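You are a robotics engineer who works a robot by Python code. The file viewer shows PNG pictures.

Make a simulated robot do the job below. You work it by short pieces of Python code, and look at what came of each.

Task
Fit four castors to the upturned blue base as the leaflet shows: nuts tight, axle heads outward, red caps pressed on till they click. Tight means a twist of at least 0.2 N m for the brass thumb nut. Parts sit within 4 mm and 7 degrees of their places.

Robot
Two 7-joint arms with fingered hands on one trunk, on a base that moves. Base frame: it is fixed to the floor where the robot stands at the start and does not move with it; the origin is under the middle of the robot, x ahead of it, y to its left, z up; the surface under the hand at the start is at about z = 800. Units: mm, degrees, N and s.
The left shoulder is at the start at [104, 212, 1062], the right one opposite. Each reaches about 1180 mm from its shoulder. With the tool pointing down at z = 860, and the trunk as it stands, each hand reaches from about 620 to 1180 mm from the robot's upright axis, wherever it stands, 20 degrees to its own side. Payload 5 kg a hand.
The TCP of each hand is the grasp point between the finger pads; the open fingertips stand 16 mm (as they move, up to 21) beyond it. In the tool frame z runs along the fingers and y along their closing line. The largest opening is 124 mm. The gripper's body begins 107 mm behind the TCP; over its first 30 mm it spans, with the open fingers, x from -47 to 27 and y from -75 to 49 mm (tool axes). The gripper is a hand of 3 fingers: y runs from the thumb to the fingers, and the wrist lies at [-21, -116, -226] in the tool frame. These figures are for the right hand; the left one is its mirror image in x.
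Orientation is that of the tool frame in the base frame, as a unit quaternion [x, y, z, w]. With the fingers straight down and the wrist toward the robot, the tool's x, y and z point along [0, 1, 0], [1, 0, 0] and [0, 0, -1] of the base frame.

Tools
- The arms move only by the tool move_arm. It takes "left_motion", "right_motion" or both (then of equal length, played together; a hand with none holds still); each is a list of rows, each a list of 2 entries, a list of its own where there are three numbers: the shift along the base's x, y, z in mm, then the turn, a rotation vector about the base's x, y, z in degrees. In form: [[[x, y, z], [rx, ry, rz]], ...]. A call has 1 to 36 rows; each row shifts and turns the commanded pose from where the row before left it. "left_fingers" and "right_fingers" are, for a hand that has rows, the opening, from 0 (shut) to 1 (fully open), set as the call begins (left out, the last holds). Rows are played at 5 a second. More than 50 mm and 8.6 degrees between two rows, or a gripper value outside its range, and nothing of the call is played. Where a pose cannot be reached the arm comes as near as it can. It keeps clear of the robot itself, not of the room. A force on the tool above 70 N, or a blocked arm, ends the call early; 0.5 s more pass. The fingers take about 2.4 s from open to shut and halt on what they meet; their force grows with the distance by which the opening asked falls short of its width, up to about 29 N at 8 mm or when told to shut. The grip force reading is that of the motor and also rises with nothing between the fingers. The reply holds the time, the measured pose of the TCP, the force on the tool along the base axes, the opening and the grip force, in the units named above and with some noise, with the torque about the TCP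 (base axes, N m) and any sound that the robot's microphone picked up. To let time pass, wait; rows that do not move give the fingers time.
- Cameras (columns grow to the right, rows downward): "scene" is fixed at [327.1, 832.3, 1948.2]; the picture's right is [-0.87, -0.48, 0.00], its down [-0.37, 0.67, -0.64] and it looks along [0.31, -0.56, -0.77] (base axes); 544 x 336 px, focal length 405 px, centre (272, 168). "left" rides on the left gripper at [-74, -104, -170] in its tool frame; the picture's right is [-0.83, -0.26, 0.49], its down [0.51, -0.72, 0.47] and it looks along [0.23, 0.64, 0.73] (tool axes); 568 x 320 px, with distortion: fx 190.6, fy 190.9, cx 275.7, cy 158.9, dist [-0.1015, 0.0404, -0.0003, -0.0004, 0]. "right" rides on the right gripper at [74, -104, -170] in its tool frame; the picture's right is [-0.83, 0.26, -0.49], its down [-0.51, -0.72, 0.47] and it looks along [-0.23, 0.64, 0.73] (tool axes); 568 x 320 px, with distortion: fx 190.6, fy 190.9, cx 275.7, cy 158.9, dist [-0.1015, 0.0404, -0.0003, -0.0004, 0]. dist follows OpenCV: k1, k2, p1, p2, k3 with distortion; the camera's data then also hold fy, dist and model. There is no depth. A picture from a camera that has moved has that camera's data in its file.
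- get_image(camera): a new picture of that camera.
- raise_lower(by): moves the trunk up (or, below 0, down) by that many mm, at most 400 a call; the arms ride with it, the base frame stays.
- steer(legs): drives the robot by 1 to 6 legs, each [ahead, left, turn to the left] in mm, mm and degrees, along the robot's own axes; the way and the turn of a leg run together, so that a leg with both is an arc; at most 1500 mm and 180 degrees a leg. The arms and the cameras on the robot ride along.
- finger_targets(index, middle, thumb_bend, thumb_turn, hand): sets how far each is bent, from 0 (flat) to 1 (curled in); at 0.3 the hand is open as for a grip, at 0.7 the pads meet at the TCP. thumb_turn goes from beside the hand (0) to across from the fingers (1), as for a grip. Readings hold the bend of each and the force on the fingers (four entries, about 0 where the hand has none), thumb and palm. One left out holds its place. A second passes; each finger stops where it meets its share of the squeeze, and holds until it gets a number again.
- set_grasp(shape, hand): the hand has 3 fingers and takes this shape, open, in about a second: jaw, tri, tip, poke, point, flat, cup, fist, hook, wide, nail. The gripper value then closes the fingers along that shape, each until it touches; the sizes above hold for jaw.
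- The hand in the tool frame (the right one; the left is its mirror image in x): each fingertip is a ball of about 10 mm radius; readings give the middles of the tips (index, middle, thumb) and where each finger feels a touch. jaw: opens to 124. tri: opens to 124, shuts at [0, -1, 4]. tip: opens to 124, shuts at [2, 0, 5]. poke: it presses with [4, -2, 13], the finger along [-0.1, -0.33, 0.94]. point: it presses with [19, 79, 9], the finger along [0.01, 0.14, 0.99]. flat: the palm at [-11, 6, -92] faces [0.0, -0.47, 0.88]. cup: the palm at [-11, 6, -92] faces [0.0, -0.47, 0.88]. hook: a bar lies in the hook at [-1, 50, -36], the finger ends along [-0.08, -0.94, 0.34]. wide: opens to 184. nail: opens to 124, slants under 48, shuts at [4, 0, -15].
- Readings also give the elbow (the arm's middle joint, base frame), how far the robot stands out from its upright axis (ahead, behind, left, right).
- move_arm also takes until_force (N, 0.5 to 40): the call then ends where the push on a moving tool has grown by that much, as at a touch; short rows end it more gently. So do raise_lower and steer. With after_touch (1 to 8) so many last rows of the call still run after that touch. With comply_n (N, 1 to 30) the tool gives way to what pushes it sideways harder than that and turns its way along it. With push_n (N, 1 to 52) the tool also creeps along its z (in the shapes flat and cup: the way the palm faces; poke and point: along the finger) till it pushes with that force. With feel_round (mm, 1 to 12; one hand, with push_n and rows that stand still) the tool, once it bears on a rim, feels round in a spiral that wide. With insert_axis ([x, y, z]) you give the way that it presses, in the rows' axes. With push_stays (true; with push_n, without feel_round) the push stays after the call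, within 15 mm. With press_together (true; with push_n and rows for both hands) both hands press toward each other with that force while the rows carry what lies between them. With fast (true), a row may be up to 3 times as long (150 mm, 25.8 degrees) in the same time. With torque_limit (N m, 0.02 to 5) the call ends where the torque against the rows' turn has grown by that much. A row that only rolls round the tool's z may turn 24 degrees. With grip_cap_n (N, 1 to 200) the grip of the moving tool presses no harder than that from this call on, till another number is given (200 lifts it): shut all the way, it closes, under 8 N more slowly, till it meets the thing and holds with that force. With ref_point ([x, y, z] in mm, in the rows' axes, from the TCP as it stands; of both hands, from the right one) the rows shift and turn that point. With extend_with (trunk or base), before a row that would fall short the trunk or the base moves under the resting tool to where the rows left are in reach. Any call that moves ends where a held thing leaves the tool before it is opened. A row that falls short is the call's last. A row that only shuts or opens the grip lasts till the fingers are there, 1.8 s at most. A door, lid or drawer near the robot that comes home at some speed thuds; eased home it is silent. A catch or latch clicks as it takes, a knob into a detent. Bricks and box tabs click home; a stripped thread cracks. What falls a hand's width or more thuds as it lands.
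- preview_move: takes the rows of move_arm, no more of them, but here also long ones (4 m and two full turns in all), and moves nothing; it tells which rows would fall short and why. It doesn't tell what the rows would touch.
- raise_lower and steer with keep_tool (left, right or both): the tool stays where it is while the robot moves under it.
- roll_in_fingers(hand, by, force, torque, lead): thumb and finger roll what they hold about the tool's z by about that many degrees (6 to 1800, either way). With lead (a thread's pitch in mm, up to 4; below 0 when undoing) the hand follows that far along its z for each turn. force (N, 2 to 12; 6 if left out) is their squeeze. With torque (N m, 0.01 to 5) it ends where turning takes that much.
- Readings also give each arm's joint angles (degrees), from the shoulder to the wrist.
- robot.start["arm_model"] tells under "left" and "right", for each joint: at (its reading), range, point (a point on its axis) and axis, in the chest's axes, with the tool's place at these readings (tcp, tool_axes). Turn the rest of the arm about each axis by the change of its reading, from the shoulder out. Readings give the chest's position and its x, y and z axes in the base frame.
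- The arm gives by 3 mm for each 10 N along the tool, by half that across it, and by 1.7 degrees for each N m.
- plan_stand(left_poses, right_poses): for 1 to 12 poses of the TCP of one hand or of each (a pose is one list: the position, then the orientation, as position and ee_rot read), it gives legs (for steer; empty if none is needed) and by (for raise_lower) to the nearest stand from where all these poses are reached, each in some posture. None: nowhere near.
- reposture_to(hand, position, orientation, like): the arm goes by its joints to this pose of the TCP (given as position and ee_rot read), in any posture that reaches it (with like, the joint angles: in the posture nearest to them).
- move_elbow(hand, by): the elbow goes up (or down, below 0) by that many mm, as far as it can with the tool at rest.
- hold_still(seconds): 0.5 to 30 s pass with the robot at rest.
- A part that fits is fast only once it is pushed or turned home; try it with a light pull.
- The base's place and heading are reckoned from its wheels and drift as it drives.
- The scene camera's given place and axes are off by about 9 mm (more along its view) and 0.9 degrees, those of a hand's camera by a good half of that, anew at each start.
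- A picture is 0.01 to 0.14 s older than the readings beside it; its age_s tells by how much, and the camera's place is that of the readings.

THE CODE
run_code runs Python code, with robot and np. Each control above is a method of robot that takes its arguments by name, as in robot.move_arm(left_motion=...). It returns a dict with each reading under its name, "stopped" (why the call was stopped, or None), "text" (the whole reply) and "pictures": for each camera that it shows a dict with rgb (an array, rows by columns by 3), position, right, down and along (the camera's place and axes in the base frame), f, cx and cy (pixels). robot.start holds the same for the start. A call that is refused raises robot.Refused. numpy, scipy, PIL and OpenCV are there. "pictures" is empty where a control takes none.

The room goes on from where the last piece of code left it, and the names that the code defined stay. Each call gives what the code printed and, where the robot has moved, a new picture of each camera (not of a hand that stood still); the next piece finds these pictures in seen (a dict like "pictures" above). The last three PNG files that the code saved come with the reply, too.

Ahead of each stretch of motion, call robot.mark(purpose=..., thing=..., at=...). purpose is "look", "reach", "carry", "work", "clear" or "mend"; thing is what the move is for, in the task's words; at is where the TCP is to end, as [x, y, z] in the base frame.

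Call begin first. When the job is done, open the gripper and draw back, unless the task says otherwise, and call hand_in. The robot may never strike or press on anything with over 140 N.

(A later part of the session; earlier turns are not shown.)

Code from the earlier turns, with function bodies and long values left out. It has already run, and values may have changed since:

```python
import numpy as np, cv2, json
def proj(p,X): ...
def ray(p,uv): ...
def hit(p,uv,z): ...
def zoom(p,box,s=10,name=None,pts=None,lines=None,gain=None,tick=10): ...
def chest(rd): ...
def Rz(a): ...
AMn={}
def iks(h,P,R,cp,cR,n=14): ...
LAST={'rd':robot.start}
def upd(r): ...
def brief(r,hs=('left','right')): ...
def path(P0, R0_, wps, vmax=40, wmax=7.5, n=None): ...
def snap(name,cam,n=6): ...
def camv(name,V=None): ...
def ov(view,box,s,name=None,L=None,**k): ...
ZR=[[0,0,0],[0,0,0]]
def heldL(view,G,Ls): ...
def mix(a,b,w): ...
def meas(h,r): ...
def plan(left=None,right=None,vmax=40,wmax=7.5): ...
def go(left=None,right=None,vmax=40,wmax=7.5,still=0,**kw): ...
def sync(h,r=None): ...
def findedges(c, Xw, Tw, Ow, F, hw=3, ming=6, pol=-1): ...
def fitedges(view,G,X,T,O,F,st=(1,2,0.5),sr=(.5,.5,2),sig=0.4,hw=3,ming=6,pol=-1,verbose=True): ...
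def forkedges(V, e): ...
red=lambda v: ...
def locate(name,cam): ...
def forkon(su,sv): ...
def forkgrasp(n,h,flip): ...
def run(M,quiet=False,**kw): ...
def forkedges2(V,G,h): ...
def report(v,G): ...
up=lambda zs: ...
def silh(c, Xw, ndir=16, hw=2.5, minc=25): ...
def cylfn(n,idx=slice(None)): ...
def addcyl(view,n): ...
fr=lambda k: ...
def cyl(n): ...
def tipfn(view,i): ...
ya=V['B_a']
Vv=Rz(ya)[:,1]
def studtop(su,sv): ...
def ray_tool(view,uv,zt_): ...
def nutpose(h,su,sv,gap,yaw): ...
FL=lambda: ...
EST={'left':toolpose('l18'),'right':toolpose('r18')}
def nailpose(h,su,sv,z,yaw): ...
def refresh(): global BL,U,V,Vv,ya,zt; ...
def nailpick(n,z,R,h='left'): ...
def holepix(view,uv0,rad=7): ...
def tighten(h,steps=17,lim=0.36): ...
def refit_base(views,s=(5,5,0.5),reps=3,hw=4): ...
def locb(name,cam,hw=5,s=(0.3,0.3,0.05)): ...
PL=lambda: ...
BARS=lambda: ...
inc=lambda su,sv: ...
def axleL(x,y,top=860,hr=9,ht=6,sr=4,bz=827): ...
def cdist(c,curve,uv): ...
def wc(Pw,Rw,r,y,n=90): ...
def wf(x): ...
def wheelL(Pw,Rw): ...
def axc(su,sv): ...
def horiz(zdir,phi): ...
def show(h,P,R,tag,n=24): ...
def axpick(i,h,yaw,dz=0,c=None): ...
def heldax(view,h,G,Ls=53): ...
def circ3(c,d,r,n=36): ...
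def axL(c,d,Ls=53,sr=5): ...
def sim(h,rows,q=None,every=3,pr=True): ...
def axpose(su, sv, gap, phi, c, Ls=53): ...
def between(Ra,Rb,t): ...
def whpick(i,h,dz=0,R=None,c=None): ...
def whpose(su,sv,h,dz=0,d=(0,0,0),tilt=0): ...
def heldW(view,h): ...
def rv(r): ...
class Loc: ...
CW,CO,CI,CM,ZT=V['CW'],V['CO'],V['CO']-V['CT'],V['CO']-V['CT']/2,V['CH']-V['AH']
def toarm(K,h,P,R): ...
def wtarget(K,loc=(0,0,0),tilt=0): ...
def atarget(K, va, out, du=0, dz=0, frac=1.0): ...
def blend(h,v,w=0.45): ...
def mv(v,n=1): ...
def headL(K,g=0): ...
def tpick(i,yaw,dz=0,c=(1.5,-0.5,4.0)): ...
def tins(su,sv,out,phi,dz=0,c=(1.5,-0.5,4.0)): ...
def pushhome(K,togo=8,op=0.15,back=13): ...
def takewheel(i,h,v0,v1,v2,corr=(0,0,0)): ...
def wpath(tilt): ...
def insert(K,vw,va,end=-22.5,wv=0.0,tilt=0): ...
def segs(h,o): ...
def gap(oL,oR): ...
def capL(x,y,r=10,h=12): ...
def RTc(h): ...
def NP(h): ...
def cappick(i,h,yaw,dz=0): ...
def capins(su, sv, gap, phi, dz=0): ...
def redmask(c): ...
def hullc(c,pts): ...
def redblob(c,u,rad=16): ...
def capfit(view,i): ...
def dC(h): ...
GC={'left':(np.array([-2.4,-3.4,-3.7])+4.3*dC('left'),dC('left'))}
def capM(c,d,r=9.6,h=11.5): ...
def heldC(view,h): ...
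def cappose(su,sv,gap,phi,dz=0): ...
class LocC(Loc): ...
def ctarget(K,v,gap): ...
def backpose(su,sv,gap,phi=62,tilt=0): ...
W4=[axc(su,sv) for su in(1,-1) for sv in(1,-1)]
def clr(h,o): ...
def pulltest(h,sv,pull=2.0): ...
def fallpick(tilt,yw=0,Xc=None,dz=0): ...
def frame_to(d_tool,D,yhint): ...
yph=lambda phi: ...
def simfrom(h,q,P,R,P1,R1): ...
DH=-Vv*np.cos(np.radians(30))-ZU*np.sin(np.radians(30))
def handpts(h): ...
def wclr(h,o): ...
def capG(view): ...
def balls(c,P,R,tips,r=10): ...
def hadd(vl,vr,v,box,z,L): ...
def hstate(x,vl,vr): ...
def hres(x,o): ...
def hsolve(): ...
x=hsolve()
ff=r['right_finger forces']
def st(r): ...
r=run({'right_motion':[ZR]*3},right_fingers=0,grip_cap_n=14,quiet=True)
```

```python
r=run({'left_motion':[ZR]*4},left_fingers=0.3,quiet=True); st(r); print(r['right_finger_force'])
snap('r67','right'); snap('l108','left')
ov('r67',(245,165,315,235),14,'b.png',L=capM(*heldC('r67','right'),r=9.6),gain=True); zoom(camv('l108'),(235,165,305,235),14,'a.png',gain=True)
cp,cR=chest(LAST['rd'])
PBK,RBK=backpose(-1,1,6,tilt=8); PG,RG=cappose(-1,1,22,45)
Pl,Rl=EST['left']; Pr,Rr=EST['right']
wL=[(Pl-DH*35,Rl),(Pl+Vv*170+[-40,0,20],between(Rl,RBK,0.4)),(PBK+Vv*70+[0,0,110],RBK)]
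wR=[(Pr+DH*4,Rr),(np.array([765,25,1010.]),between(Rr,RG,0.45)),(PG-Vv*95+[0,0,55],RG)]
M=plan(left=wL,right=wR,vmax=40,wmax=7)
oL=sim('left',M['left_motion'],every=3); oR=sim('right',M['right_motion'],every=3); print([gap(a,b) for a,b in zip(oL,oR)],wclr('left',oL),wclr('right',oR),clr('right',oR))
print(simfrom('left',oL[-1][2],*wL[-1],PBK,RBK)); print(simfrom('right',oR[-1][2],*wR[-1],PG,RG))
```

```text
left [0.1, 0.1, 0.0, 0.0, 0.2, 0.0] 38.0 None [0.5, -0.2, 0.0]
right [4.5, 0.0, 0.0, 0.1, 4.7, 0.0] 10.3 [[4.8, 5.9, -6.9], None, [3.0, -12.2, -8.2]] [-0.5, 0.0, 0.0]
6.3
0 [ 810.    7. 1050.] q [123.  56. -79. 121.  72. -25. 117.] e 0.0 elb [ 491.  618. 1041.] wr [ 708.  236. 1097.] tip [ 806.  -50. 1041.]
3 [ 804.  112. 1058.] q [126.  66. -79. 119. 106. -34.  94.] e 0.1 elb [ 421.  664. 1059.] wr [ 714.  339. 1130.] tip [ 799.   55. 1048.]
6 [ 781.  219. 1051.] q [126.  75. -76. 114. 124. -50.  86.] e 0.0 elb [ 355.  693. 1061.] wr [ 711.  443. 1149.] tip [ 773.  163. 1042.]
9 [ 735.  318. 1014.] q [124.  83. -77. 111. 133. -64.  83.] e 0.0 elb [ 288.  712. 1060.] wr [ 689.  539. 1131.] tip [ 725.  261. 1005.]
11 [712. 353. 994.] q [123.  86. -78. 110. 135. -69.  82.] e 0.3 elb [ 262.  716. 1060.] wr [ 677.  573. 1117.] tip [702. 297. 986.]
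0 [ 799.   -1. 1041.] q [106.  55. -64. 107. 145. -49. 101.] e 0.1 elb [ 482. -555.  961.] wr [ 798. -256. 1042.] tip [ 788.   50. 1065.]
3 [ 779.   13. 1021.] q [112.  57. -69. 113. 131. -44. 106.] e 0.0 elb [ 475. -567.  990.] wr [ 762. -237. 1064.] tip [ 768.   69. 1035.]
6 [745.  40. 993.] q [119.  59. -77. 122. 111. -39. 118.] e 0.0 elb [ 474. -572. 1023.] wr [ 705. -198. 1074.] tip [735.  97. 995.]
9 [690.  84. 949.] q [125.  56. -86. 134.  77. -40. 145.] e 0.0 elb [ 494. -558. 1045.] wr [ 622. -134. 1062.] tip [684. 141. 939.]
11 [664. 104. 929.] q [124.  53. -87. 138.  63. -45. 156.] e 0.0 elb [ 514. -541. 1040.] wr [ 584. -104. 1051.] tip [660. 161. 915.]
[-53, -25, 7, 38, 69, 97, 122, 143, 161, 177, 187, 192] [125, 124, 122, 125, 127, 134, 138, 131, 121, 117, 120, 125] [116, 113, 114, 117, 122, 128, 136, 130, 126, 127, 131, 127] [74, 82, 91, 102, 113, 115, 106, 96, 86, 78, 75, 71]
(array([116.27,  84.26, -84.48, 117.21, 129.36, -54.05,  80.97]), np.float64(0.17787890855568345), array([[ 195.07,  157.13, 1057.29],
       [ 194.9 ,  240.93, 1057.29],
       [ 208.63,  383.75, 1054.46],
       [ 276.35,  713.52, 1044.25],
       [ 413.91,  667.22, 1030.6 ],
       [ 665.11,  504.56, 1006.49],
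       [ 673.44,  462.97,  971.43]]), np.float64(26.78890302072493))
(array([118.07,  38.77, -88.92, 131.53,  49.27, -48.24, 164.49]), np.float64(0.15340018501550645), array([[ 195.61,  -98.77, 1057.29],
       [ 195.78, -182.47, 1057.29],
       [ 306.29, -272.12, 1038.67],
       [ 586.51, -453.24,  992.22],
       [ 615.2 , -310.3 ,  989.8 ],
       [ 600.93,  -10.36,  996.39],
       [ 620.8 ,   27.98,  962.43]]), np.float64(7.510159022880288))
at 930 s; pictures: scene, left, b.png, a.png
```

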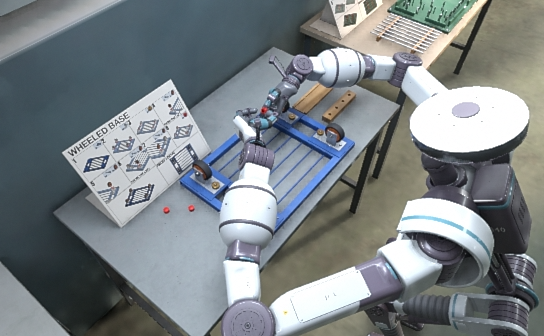

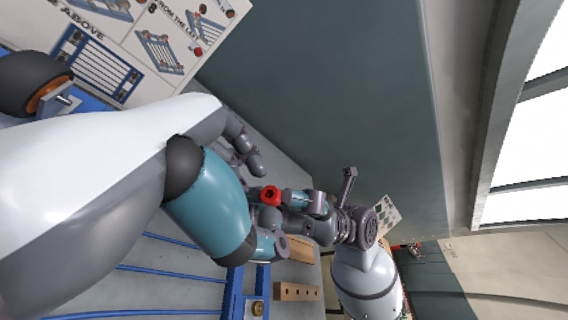

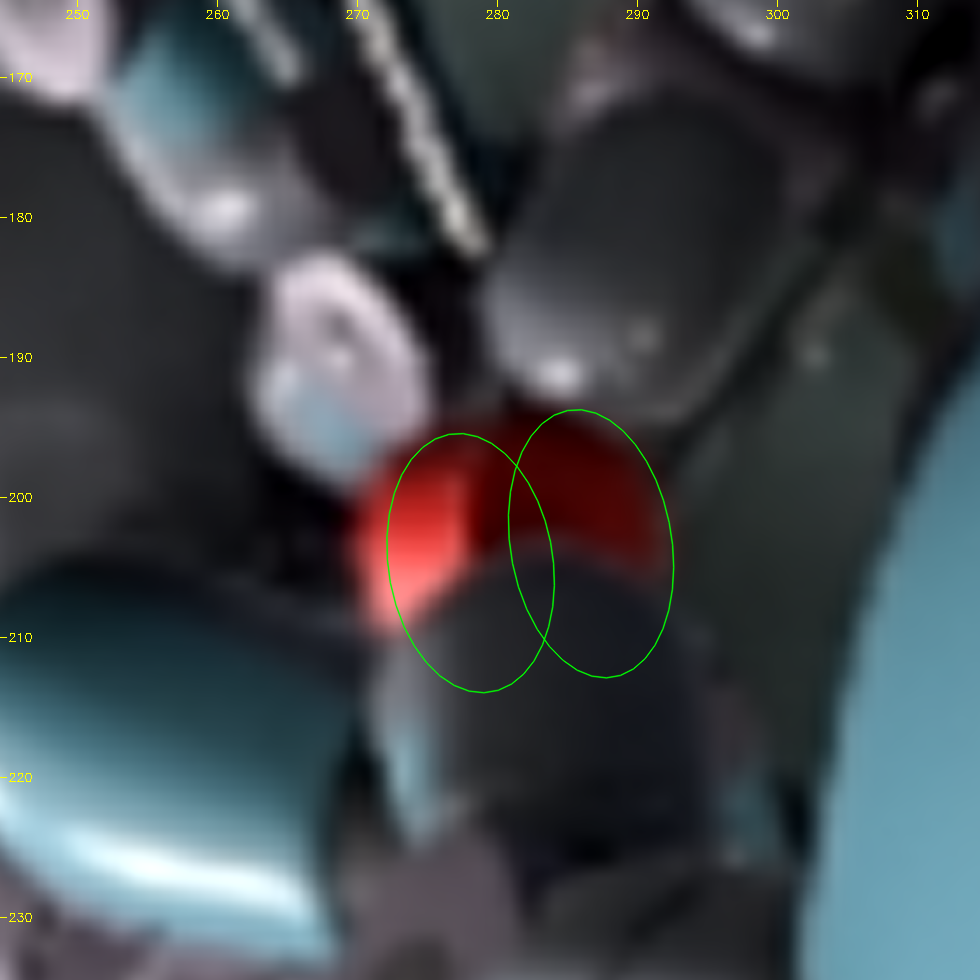

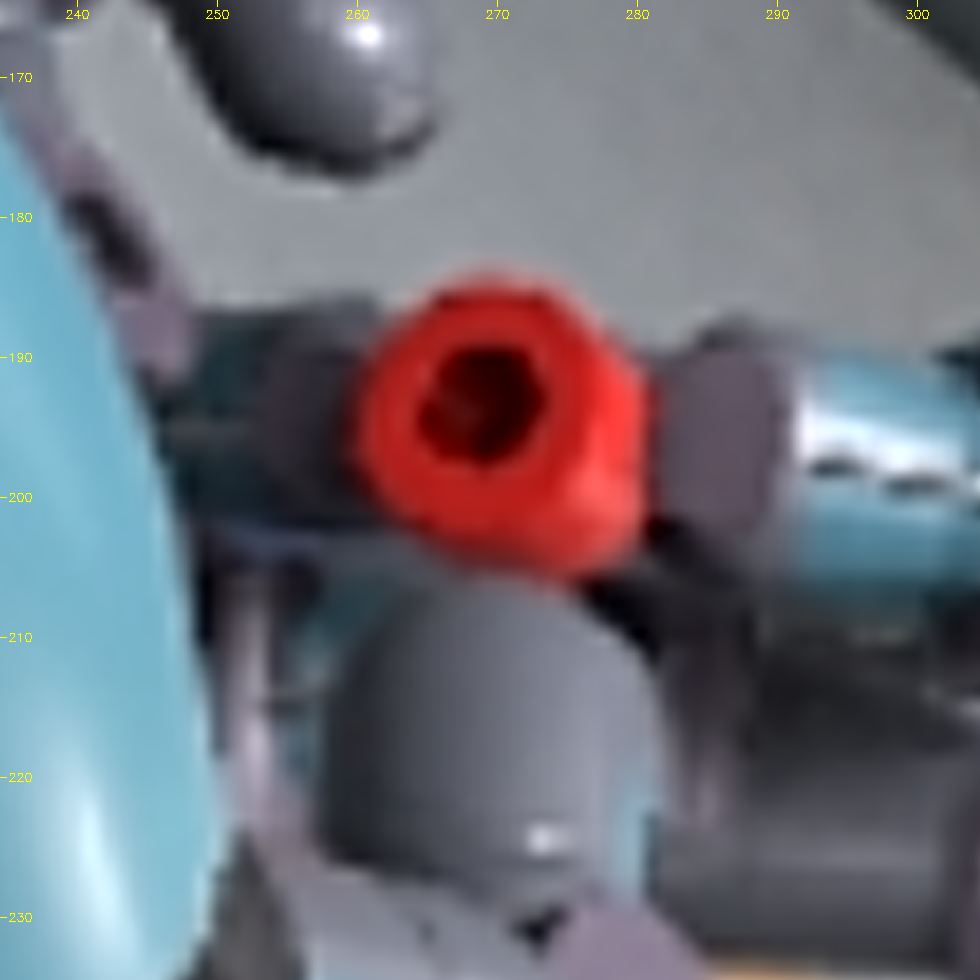

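```python
HO=[]; HPAR={'t':(x['t'],[1.2,1.6,1.2]),'rim':(x['rim'],[2,2,2]),'cr':([0,0,0],[9,9,9]),'r':([9.8],[0.15])}
TR=np.array(LAST['rd']['right_fingertips'])[[0,2]]; TL=np.array(LAST['rd']['left_fingertips'])[[0,2]]
hadd('l108','r67','l108',(235,165),14,[('c',0,(482,402),0.3),('cap',0,[(355,420),(400,315),(490,270),(570,300)],0.35),('cap',0,[(592,400),(490,538)],0.6),('cap',11.5,[(654,430),(642,520),(560,587)],0.35)])
hadd('l108','r67','r67',(245,165),14,[('cap',11.5,[(468,500),(570,408),(640,455),(672,540)]),('cap',0,[(350,530),(380,465),(368,620)])])
x2=hsolve()
Pl_,Rl_,Pr_,Rr_,cl,cr,c,d=hstate(x2,'l108','r67'); LG=capM(c+11.5*d,d,r=x2['r'][0])
zoom(cl,(250,175,300,225),16,'a.png',lines=[proj(cl,l) for l in LG]); zoom(cr,(255,175,305,225),16,'b.png',lines=[proj(cr,l) for l in LG],gain=True)
print('rim in right tool',Rr_.T@(c-Pr_),'axis',Rr_.T@-d,dC('right'))
```

```text
cost 10.9 {'t': [1.93, 1.16, -5.48], 'rim': [-5.87, -2.58, -10.22], 'cr': [-0.23, -12.05, 0.12], 'r': [9.89]} sd [0.62 1.31 0.82 0.42 0.61 0.93 2.98 1.95 8.68]
   l108 c [-0.3  0. ]
   l108 cap [ 0.3 -0.2 -0.4  0.1]
   l108 cap [ 1.2 -0.5]
   l108 cap [ 0.5 -0.1 -0.2]
   r67 cap [-0.2 -0.1  0.1  0.5]
   r67 cap [ 0.6 -0.1  0.3]
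rim in right tool [ 5.24 -3.36 -0.37] axis [0.25 0.18 0.95] [0.34 0.   0.94]
at 930 s; pictures: a.png, b.png
```

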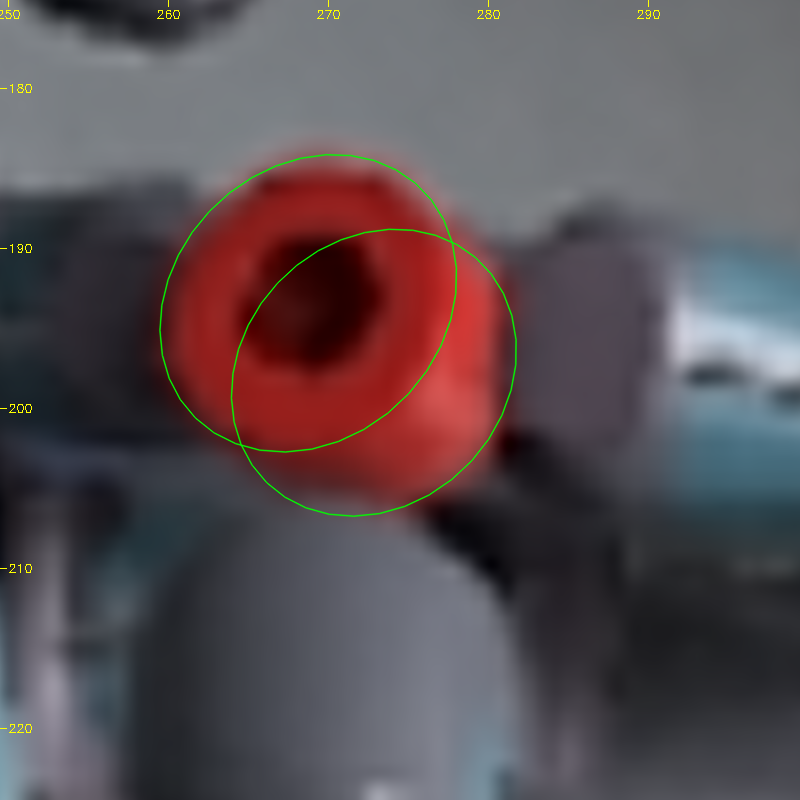

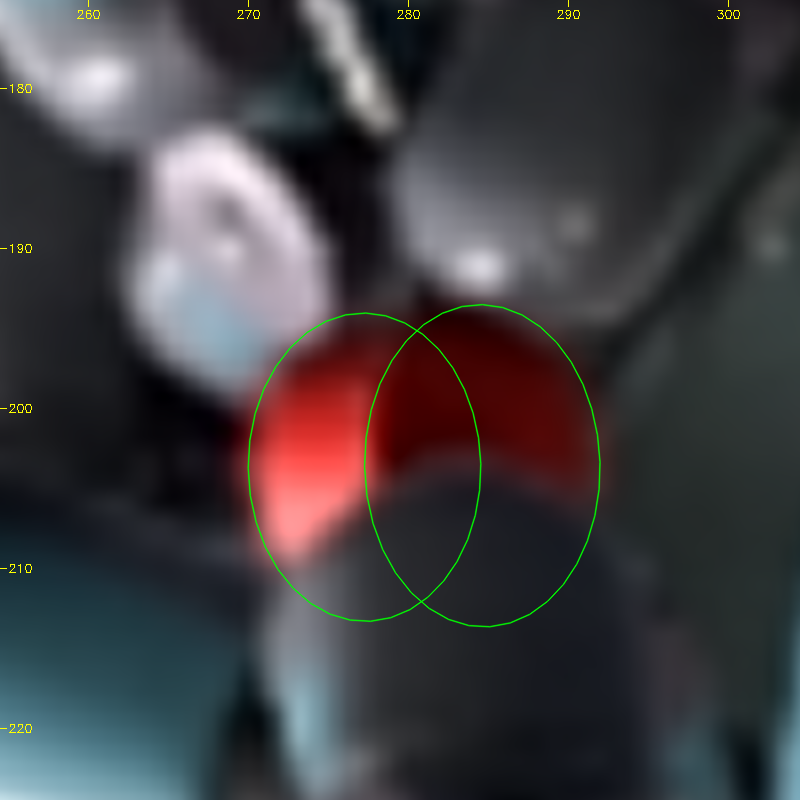

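```python
ax=np.array([0.265,0.15,0.95]); GC['right']=(np.array([5.1,-3.4,-0.3]),ax/np.linalg.norm(ax))
def cappose2(su,sv,gap,phi,dz=0):
    h='right' if sv>0 else 'left'; R=frame_to(GC[h][1],sv*Vv,yph(phi)); return axc(su,sv)-sv*Vv*(CO+gap)+[0,0,dz]-R@GC[h][0],R
for phi in (45,55):
    PG,RG=cappose2(-1,1,22,phi); a=simfrom('right',oR[-1][2],*wR[-1],PG,RG); print(phi,np.round(a[0]),round(a[3]),np.round(a[2][3]),np.round(a[2][5]))
    P_,R_=cappose2(-1,1,0,phi); print([(np.round((P_+R_@p-[773.2,6.2,0])@Rz(ya)-[0,0,r_])).tolist() for p,r_ in handpts('right')[:9]])
```

```text
45 [112.  41. -87. 131.  44. -37. 163.] 9 [ 565. -471.  954.] [609. -30. 959.]
[[-97.0, 187.0, 847.0], [-70.0, 152.0, 834.0], [-62.0, 108.0, 841.0], [-86.0, 146.0, 820.0], [-78.0, 102.0, 822.0], [-91.0, 88.0, 815.0], [-43.0, 108.0, 867.0], [-82.0, 60.0, 818.0], [-34.0, 79.0, 870.0]]
55 [113.  41. -88. 129.  56. -35. 162.] 10 [ 567. -472.  963.] [623. -32. 963.]
[[-101.0, 187.0, 842.0], [-76.0, 152.0, 825.0], [-67.0, 108.0, 830.0], [-94.0, 146.0, 814.0], [-87.0, 102.0, 815.0], [-103.0, 88.0, 810.0], [-46.0, 108.0, 853.0], [-94.0, 60.0, 811.0], [-37.0, 79.0, 854.0]]
at 930 s; pictures: none, as the robot has not moved
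```

```python
def manifold(h,P,R,n=60):
    S=[s for s in iks(h,P,R,cp,cR,n) if s[0][5]<0 and s[0][3]>0]; S.sort(key=lambda s:s[1][3][2]); last=0
    for q,p in S:
        if p[3][2]>880 and p[3][2]-last>25:
            last=p[3][2]; m=AMn[h]; t=np.linspace(0,1,30)[:,None]; A_=p[3]+t*(p[5]-p[3])
            g=min(np.linalg.norm(A_-w,axis=1).min() for w in W4)-38
            print('   ',np.round(q),'mg',round(min((q-m['lo']).min(),(m['hi']-q).min())),'elb',np.round(p[3]),'wr',np.round(p[5]),'axis to wheel',round(g))
print(AMn['right']['lo'],AMn['right']['hi'])
for phi in (35,45,60):
    PG,RG=cappose2(-1,1,10,phi); print(phi); manifold('right',PG,RG)
```

```text
[ -66.  -23. -147.    2. -164. -115. -172.] [170. 147. 147. 144. 164. 115. 172.]
35
    [105.  39. -82. 131.  35. -43. 157.] mg 13 elb [ 563. -456.  913.] wr [598. -16. 952.] axis to wheel 26
    [115.  39. -92. 131.  30. -38. 168.] mg 4 elb [ 579. -458.  971.] wr [598. -15. 952.] axis to wheel 45
    [ 132.   37. -111.  131.   16.  -32. -168.] mg 4 elb [ 600. -440. 1079.] wr [598. -16. 952.] axis to wheel 80
    [ 141.   33. -120.  131.    6.  -31. -152.] mg 13 elb [ 606. -418. 1139.] wr [598. -16. 952.] axis to wheel 99
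    [ 155.   24. -135.  131.  -16.  -32. -120.] mg 12 elb [ 605. -351. 1243.] wr [598. -16. 952.] axis to wheel 127
45
    [102.  39. -77. 130.  47. -44. 154.] mg 14 elb [ 556. -453.  892.] wr [611. -18. 959.] axis to wheel 20
    [107.  39. -83. 130.  45. -40. 159.] mg 13 elb [ 566. -458.  926.] wr [611. -18. 959.] axis to wheel 32
    [116.  40. -91. 130.  42. -36. 167.] mg 5 elb [ 579. -460.  975.] wr [611. -18. 959.] axis to wheel 49
    [ 133.   37. -110.  130.   27.  -27. -169.] mg 3 elb [ 598. -443. 1083.] wr [611. -18. 959.] axis to wheel 85
    [ 140.   35. -117.  130.   18.  -25. -156.] mg 14 elb [ 602. -428. 1127.] wr [611. -18. 959.] axis to wheel 98
    [ 149.   30. -128.  130.   -2.  -23. -131.] mg 14 elb [ 604. -393. 1195.] wr [611. -18. 959.] axis to wheel 118
    [ 156.   24. -135.  130.  -17.  -25. -110.] mg 12 elb [ 601. -355. 1247.] wr [611. -19. 959.] axis to wheel 129
    [ 159.   21. -139.  130.  -25.  -27.  -99.] mg 8 elb [ 598. -330. 1273.] wr [611. -18. 959.] axis to wheel 135
60
    [108.  39. -81. 127.  62. -38. 158.] mg 14 elb [ 566. -459.  929.] wr [633. -22. 964.] axis to wheel 33
    [122.  40. -97. 127.  58. -28. 169.] mg 3 elb [ 585. -460. 1013.] wr [633. -22. 964.] axis to wheel 64
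    [ 137.   36. -114.  127.   43.  -18. -169.] mg 3 elb [ 598. -439. 1109.] wr [632. -22. 964.] axis to wheel 95
    [ 143.   34. -120.  127.   30.  -15. -154.] mg 17 elb [ 601. -424. 1146.] wr [633. -22. 964.] axis to wheel 106
    [ 147.   32. -124.  127.   16.  -13. -137.] mg 17 elb [ 601. -410. 1175.] wr [633. -22. 964.] axis to wheel 114
    [ 153.   28. -131.  127.  -14.  -13. -104.] mg 16 elb [ 601. -381. 1221.] wr [633. -22. 964.] axis to wheel 125
    [ 157.   25. -136.  127.  -31.  -15.  -84.] mg 11 elb [ 598. -358. 1251.] wr [633. -22. 964.] axis to wheel 132
    [ 160.   21. -140.  127.  -42.  -18.  -69.] mg 7 elb [ 595. -332. 1278.] wr [632. -22. 964.] axis to wheel 137
at 930 s; pictures: none, as the robot has not moved
```

```python
c=camv('s32'); f3=lambda p:((p[0]+.5)/3-.5,(p[1]+.5)/3-.5)
LB0=hit(c,f3((362,682)),801); LB1=hit(c,f3((637,457)),801); e=(LB1-LB0)/np.linalg.norm(LB1-LB0)
v=ray(c,f3((186,459))); LT0=c['position']+v*((LB0-c['position'])@e)/(v@e); v=ray(c,f3((512,238))); LT1=c['position']+v*((LB1-c['position'])@e)/(v@e)
print(LB0,LB1,LT0,LT1); w_=(LT0-LB0+LT1-LB1)/2; nL=np.cross(e,w_); nL/=np.linalg.norm(nL); nL*=-np.sign(nL[0]); print(nL)
def lclr(h,o):
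    out=[]
    for P,R,q,pts in o:
        sx=1 if h=='right' else -1
        out.append(round(min([(P+R@p-LB0)@nL-r_ for p,r_ in handpts(h)+[(np.array([74*sx,-104,-170]),25)]]+[(pts[5]-LB0)@nL-50])))
    return out
PBK,RBK=backpose(1,1,6,tilt=8); PG,RG=cappose2(1,1,22,30)
P_,R_=cappose2(1,1,0,30); print([(np.round((P_+R_@p-[773.2,6.2,0])@Rz(ya)-[0,0,r_])).tolist() for p,r_ in handpts('right')[:9]])
print([(np.round((PBK+RBK@p)-[0,0,r_])).tolist() for p,r_ in handpts('left')[:9]])
Pl,Rl=EST['left']; Pr,Rr=EST['right']
wL=[(Pl-DH*35,Rl),(Pl+Vv*170+[30,0,10],between(Rl,RBK,0.5)),(PBK+Vv*60+[-25,0,125],RBK)]
wR=[(Pr+DH*4,Rr),(np.array([830,-5,1025.]),between(Rr,RG,0.45)),(PG-Vv*95+[-15,0,60],RG)]
M=plan(left=wL,right=wR,vmax=40,wmax=7)
oL=sim('left',M['left_motion'],every=3); oR=sim('right',M['right_motion'],every=3); print([gap(a,b) for a,b in zip(oL,oR)],wclr('left',oL),clr('left',oL),clr('right',oR),lclr('left',oL),lclr('right',oR))
for h,o_,w,PP,RR in (('left',oL,wL,PBK,RBK),('right',oR,wR,P_,R_)):
    a=simfrom(h,o_[-1][2],*w[-1],PP,RR); print(h,np.round(a[0]),round(a[3]),np.round(a[2][3]),np.round(a[2][5]),'leaflet',lclr(h,[(PP,RR,a[0],a[2])]))
    t=np.linspace(0,1,30)[:,None]; A_=a[2][3]+t*(a[2][5]-a[2][3]); print('  forearm axis to wheels',[round(np.linalg.norm(A_-w,axis=1).min()-38) for w in W4])
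```

```text
[1072.28  470.48  801.  ] [992.84  58.47 801.  ] [1231.47  439.78 1047.88] [1149.03   28.36 1061.21]
[-0.83  0.16  0.54]
[[158.0, 187.0, 855.0], [187.0, 152.0, 849.0], [193.0, 108.0, 858.0], [176.0, 146.0, 832.0], [181.0, 102.0, 836.0], [174.0, 88.0, 826.0], [207.0, 108.0, 889.0], [182.0, 60.0, 831.0], [215.0, 79.0, 894.0]]
[[968.0, 255.0, 851.0], [986.0, 294.0, 837.0], [991.0, 338.0, 847.0], [966.0, 299.0, 828.0], [968.0, 344.0, 835.0], [948.0, 357.0, 834.0], [1012.0, 340.0, 868.0], [954.0, 386.0, 838.0], [1017.0, 370.0, 873.0]]
0 [ 809.    7. 1050.] q [123.  56. -79. 122.  72. -25. 117.] e 0.9 elb [ 491.  618. 1040.] wr [ 706.  235. 1097.] tip [ 805.  -50. 1040.]
3 [ 841.  101. 1053.] q [126.  62. -80. 113. 108. -35.  92.] e 0.1 elb [ 452.  646. 1058.] wr [ 752.  328. 1127.] tip [ 835.   44. 1043.]
6 [ 885.  200. 1042.] q [126.  62. -78.  98. 124. -54.  84.] e 0.0 elb [ 447.  649. 1059.] wr [ 819.  424. 1144.] tip [ 877.  143. 1032.]
9 [ 926.  287. 1014.] q [127.  59. -79.  81. 131. -71.  81.] e 0.0 elb [ 469.  635. 1060.] wr [ 887.  507. 1134.] tip [ 916.  230. 1006.]
10 [ 932.  299. 1009.] q [127.  59. -79.  78. 131. -73.  81.] e 0.5 elb [ 474.  631. 1060.] wr [ 897.  519. 1131.] tip [ 922.  243. 1001.]
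0 [ 801.   -2. 1041.] q [106.  55. -63. 107. 145. -49. 100.] e 0.1 elb [ 482. -555.  960.] wr [ 800. -257. 1042.] tip [ 790.   49. 1065.]
3 [ 821.   -5. 1030.] q [110.  56. -66. 107. 133. -46.  96.] e 0.8 elb [ 484. -558.  980.] wr [ 798. -256. 1064.] tip [ 809.   50. 1044.]
6 [ 851.    8. 1001.] q [113.  54. -71. 107. 116. -39.  95.] e 0.0 elb [ 496. -551.  991.] wr [ 797. -234. 1060.] tip [ 841.   65. 1003.]
9 [889.  53. 943.] q [116.  49. -79. 107.  93. -29. 101.] e 0.1 elb [ 529. -522.  993.] wr [ 803. -174. 1017.] tip [883. 110. 935.]
10 [896.  61. 933.] q [116.  48. -80. 106.  88. -28. 103.] e 0.9 elb [ 535. -516.  992.] wr [ 804. -164. 1008.] tip [891. 118. 924.]
[-55, -27, 6, 40, 75, 105, 130, 150, 166, 177, 182] [125, 122, 111, 105, 95, 88, 90, 96, 101, 111, 118] [113, 127, 134, 122, 115, 107, 95, 87, 85, 88, 91] [73, 79, 82, 86, 87, 86, 82, 78, 65, 55, 50] [224, 226, 222, 214, 204, 195, 184, 173, 160, 151, 145] [161, 156, 150, 143, 137, 130, 121, 111, 98, 85, 77]
left [118.  55. -82.  80. 129. -63.  77.] 35 [ 495.  612. 1013.] [ 911.  460. 1006.] leaflet [57]
  forearm axis to wheels [257, 663, 274, 680]
right [113.  34. -84.  97.  74. -25. 114.] 47 [ 600. -421.  958.] [840. -49. 948.] leaflet [34]
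  forearm axis to wheels [233, 95, 295, 102]
at 930 s; pictures: none, as the robot has not moved
```

```python
ax=np.array([0.29,0.13,0.95]); GC['right']=(np.array([5.1,-3.4,-0.3]),ax/np.linalg.norm(ax))
for phi in (5,15,22):
    P_,R_=cappose2(1,1,0,phi); print(phi,[(np.round((P_+R_@p-[773.2,6.2,0])@Rz(ya)-[0,0,r_])).tolist() for p,r_ in handpts('right')[:11]])
    a=simfrom('right',oR[-1][2],*wR[-1],P_,R_); print('  ',np.round(a[0]),round(a[3]),np.round(a[2][3]),np.round(a[2][5]),'leaflet',lclr('right',[(P_,R_,a[0],a[2])]))
    t=np.linspace(0,1,30)[:,None]; A_=a[2][3]+t*(a[2][5]-a[2][3]); print('  forearm axis to wheels',[round(np.linalg.norm(A_-w,axis=1).min()-38) for w in W4])
```

```text
5 [[160.0, 187.0, 870.0], [188.0, 151.0, 879.0], [188.0, 108.0, 890.0], [185.0, 145.0, 858.0], [187.0, 100.0, 865.0], [190.0, 86.0, 855.0], [194.0, 108.0, 925.0], [195.0, 58.0, 863.0], [198.0, 79.0, 934.0], [70.0, 58.0, 869.0], [73.0, 79.0, 940.0]]
   [105.  34. -76. 100.  39. -24. 119.] 44 [ 584. -421.  908.] [812. -41. 927.] leaflet [43]
  forearm axis to wheels [233, 104, 273, 68]
15 [[160.0, 187.0, 864.0], [189.0, 151.0, 867.0], [191.0, 108.0, 879.0], [182.0, 145.0, 847.0], [186.0, 100.0, 854.0], [185.0, 86.0, 844.0], [201.0, 108.0, 913.0], [191.0, 58.0, 851.0], [207.0, 79.0, 920.0], [69.0, 58.0, 879.0], [84.0, 79.0, 948.0]]
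   [110.  34. -80.  99.  52. -25. 119.] 45 [ 593. -423.  935.] [821. -43. 940.] leaflet [40]
  forearm axis to wheels [233, 102, 280, 84]
22 [[159.0, 187.0, 860.0], [189.0, 151.0, 860.0], [192.0, 108.0, 870.0], [180.0, 145.0, 841.0], [184.0, 100.0, 847.0], [180.0, 86.0, 837.0], [204.0, 108.0, 903.0], [187.0, 58.0, 843.0], [211.0, 79.0, 910.0], [69.0, 58.0, 886.0], [93.0, 79.0, 952.0]]
   [112.  34. -82.  98.  61. -25. 118.] 46 [ 598. -422.  951.] [829. -44. 948.] leaflet [38]
  forearm axis to wheels [233, 101, 286, 95]
at 930 s; pictures: none, as the robot has not moved
```

```python
PG,RG=cappose2(1,1,22,20)
wR=[(Pr+DH*4,Rr),(np.array([830,-5,1025.]),between(Rr,RG,0.45)),(PG-Vv*95+[-15,0,65],RG)]
M=plan(left=wL,right=wR,vmax=40,wmax=7)
robot.mark(purpose='carry',thing='red cap',at=PG.tolist())
r=run(M)
print(r.get('right_touch'))
if not r['stopped'] and r['right_finger forces'][0]>2:
    r=upd(robot.set_grasp(shape='jaw',hand='left')); print(r['stopped'],r['left_gripper_width'])
snap('l109','left'); snap('r68','right')
K=LocC(1,1); K.ov('l109',(150,60,400,300),5,'a.png',L=K.lines()+headL(K)); K.ov('r68',(150,100,350,260),6,'b.png',L=K.L('r68'))
```

```text
left aim [ 931.76  299.2  1008.76] off [ 0.74 -0.6   1.84] cam off [-0.11 -1.43 -0.2 ] ang [ 0.01  0.13 -0.08]
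right aim [896.66  60.68 938.32] off [0.34 1.42 0.08] cam off [0.66 0.15 0.59] ang [ 0.03 -0.21 -0.08]
t 933.2 stopped: None
  left P [932.5, 298.6, 1010.6] F [-0.6, 0.2, -0.6] M [0.01, 0.0, 0.01] w 37.9 grip 0.0 ff [0.0, 0.1, 0.0, 0.0, 0.0, 0.1] 
     q [125.9, 58.1, -77.4, 78.2, 130.2, -74.4, 81.7] elb [472.5, 627.3, 1053.5] tips [[-4.0, 28.1, -14.7], [12.7, -4.8, -56.9], [-3.2, -30.1, -16.9]]
  right P [897.0, 62.1, 938.4] F [-0.9, 0.1, 0.6] M [0.01, 0.01, -0.01] w 8.0 grip 6.5 ff [8.2, 0.1, 0.0, 0.0, 8.8, 0.0] 
     q [115.0, 48.6, -79.2, 108.5, 73.8, -26.7, 107.4] elb [532.7, -517.5, 985.7] tips [[4.8, 13.5, -14.6], [-13.5, -3.4, -70.9], [1.8, -18.4, -16.0]]
  >> left joints allow a turn about the tool's z of: [170.0, -60.0]
  >> right joints allow a turn about the tool's z of: [140.0, -360.0]
[[5.4, 5.7, -7.4], None, [1.3, -12.0, -7.1]]
None 114.1
at 935 s; pictures: scene, right, left, a.png, b.png
```

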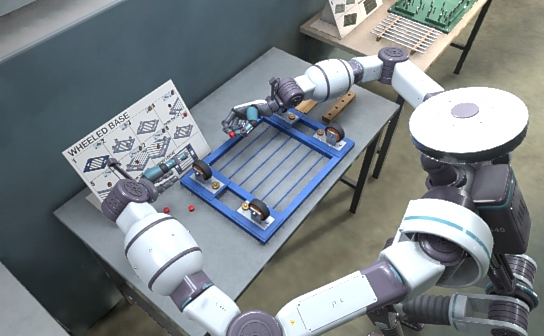

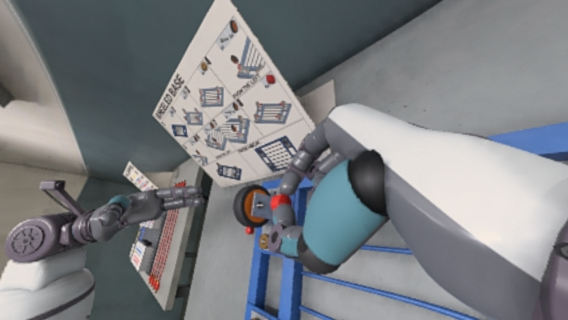

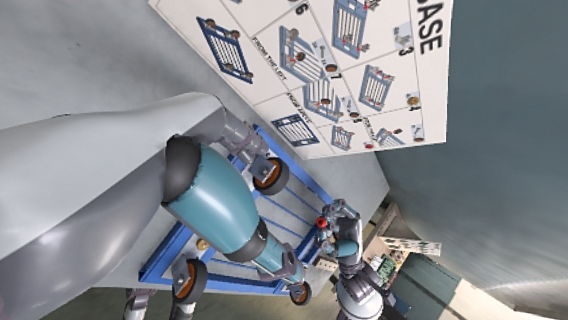

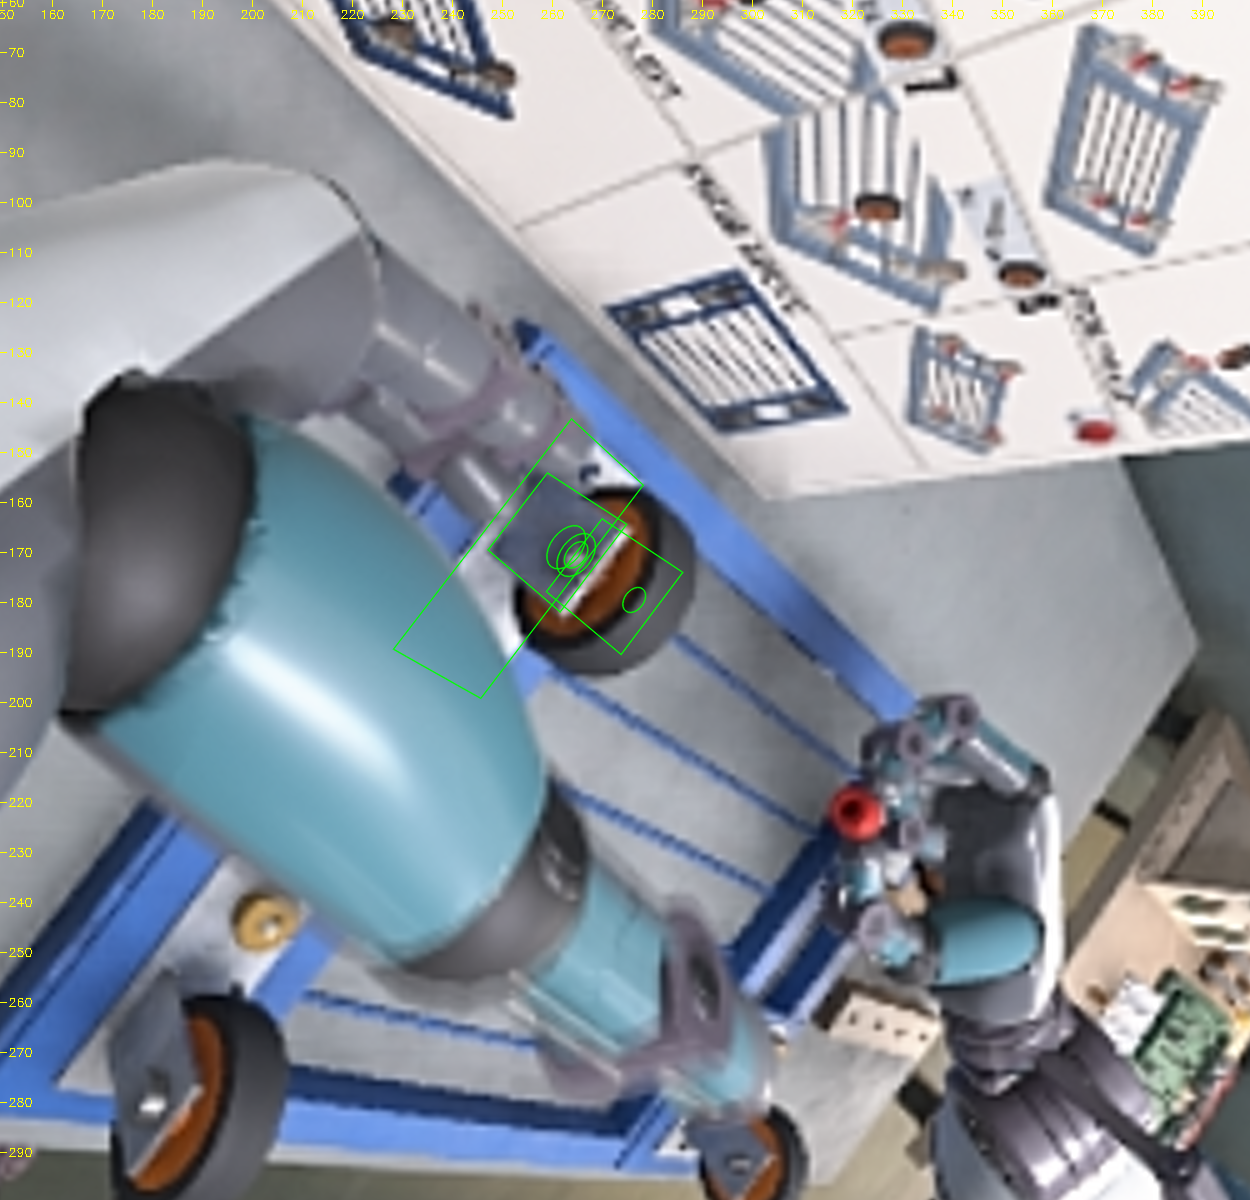

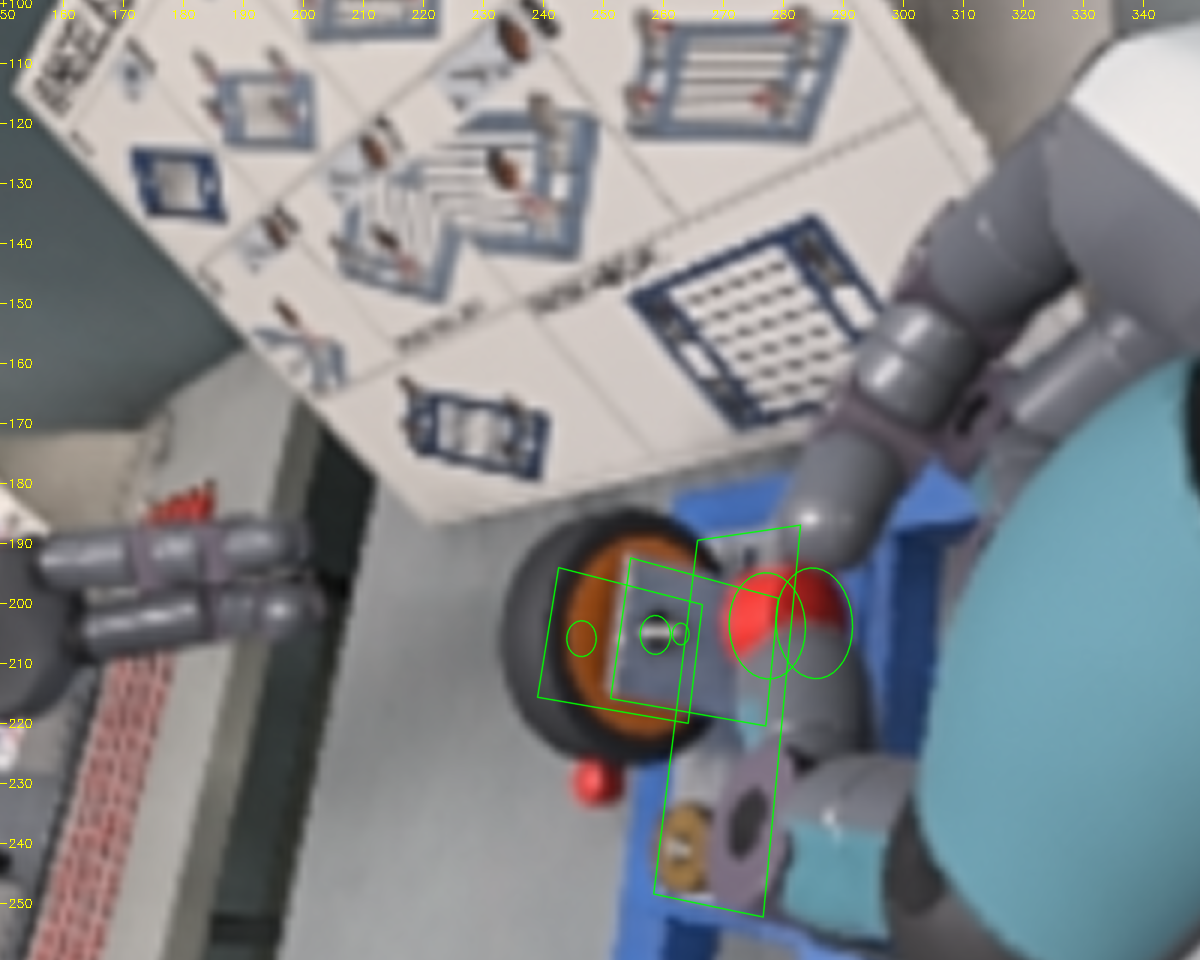

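```python
K.ov('r68',(245,180,305,228),20,'a.png',L=[],gain=True); K.ov('l109',(305,205,340,240),24,'b.png',L=capM(*K.cap('r68'),r=9.8),gain=True)
```

```text
at 935 s; pictures: a.png, b.png
```

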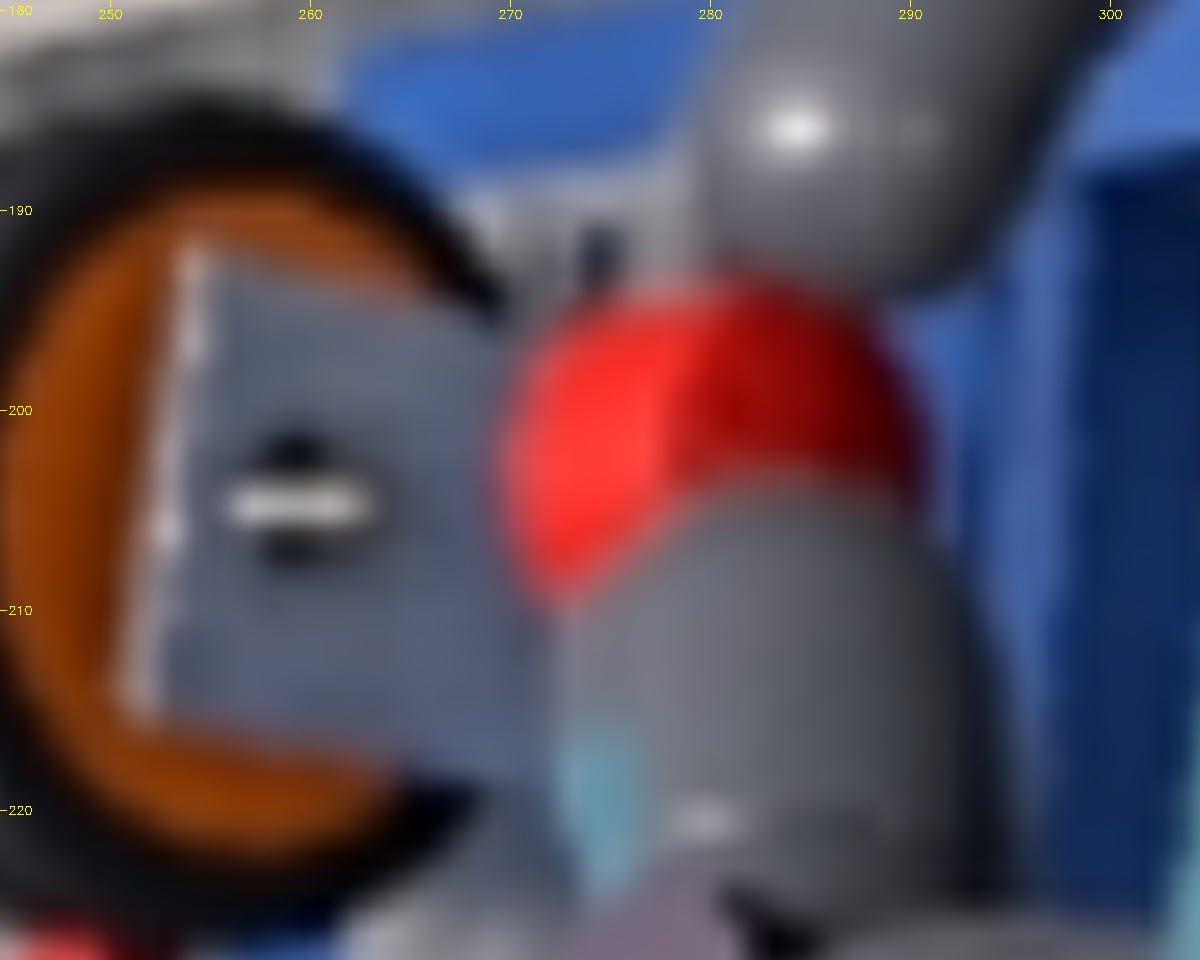

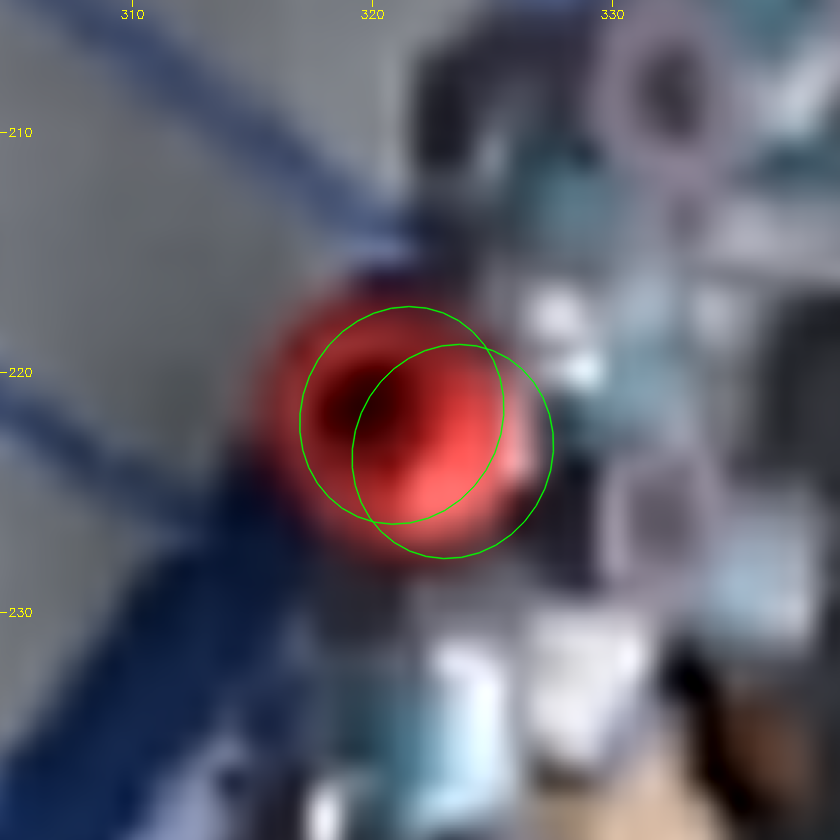

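```python
Pl,Rl=EST['left']; Pr,Rr=EST['right']
n=16
ML=path(Pl,Rl,[(PBK+Vv*40+[-8,0,50],RBK)],n=9)+path(PBK+Vv*40+[-8,0,50],RBK,[(PBK+Vv*18+[0,0,6],RBK),(PBK+Vv*4,RBK)],n=n-9)
ML=path(Pl,Rl,[(PBK+Vv*42+[-10,0,55],RBK),(PBK+Vv*18+[0,0,7],RBK),(PBK+Vv*4,RBK)],n=n)
MR_=path(Pr,Rr,[(PG-Vv*40+[-3,0,12],RG),(PG-Vv*15+[0,0,1],RG),(PG,RG)],n=n)
print(np.round(np.cumsum([m[0][2] for m in ML])+Pl[2]))
robot.mark(purpose='carry',thing='red cap',at=PG.tolist())
r=run({'left_motion':ML[:1]},left_fingers=0,grip_cap_n=200,quiet=True)
r=run({'left_motion':ML[1:],'right_motion':path(Pr,Rr,[(PG-Vv*40+[-3,0,12],RG),(PG-Vv*15+[0,0,1],RG),(PG,RG)],n=n-1)})
print(r.get('right_touch'))
snap('l110','left'); snap('r69','right')
K.ov('l110',(220,160,330,250),10,'a.png',L=K.lines()+headL(K)); K.ov('r69',(235,165,315,235),14,'b.png',L=K.L('r69'))
```

```text
[1004.  996.  986.  977.  967.  958.  949.  940.  930.  920.  911.  902.  894.  888.  885.  884.]
left aim [946.98 244.15 883.88] off [ 1.02 -1.15 -1.28] cam off [ 1.14 -1.84 -0.72] ang [-0.01  0.12  0.04]
right aim [928.47 154.18 873.32] off [-1.57  2.52 -1.22] cam off [-1.3   0.57  0.99] ang [ 0.12 -0.12 -0.24]
t 939.6 stopped: None
  left P [948.0, 243.0, 882.6] F [0.7, 0.5, -0.3] M [0.01, -0.03, 0.0] w 0.2 grip 10.7 ff [0.0, 0.0, 0.0, 0.0, 0.0, 0.0] 
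     q [116.7, 54.5, -79.7, 79.3, 128.0, -63.8, 77.6] elb [497.4, 611.6, 1008.4] tips [[-7.8, 5.6, 5.2], [14.9, 5.9, 4.5], [-0.5, -11.4, 5.0]]
  right P [926.9, 156.7, 872.1] F [0.2, 0.2, 0.1] M [-0.03, 0.0, 0.03] w 8.0 grip 6.7 ff [6.1, 0.0, 0.0, 0.0, 6.7, 0.0] 
     q [108.6, 36.3, -78.7, 99.9, 59.8, -26.0, 114.7] elb [581.3, -435.4, 933.0] tips [[4.8, 13.5, -14.6], [-13.5, -3.4, -70.9], [2.8, -19.6, -16.4]]
  >> left joints allow a turn about the tool's z of: [160.0, -80.0]
  >> right joints allow a turn about the tool's z of: [150.0, -360.0]
[[5.5, 5.5, -6.6], None, [1.8, -13.1, -7.0]]
at 940 s; pictures: scene, right, left, a.png, b.png
```

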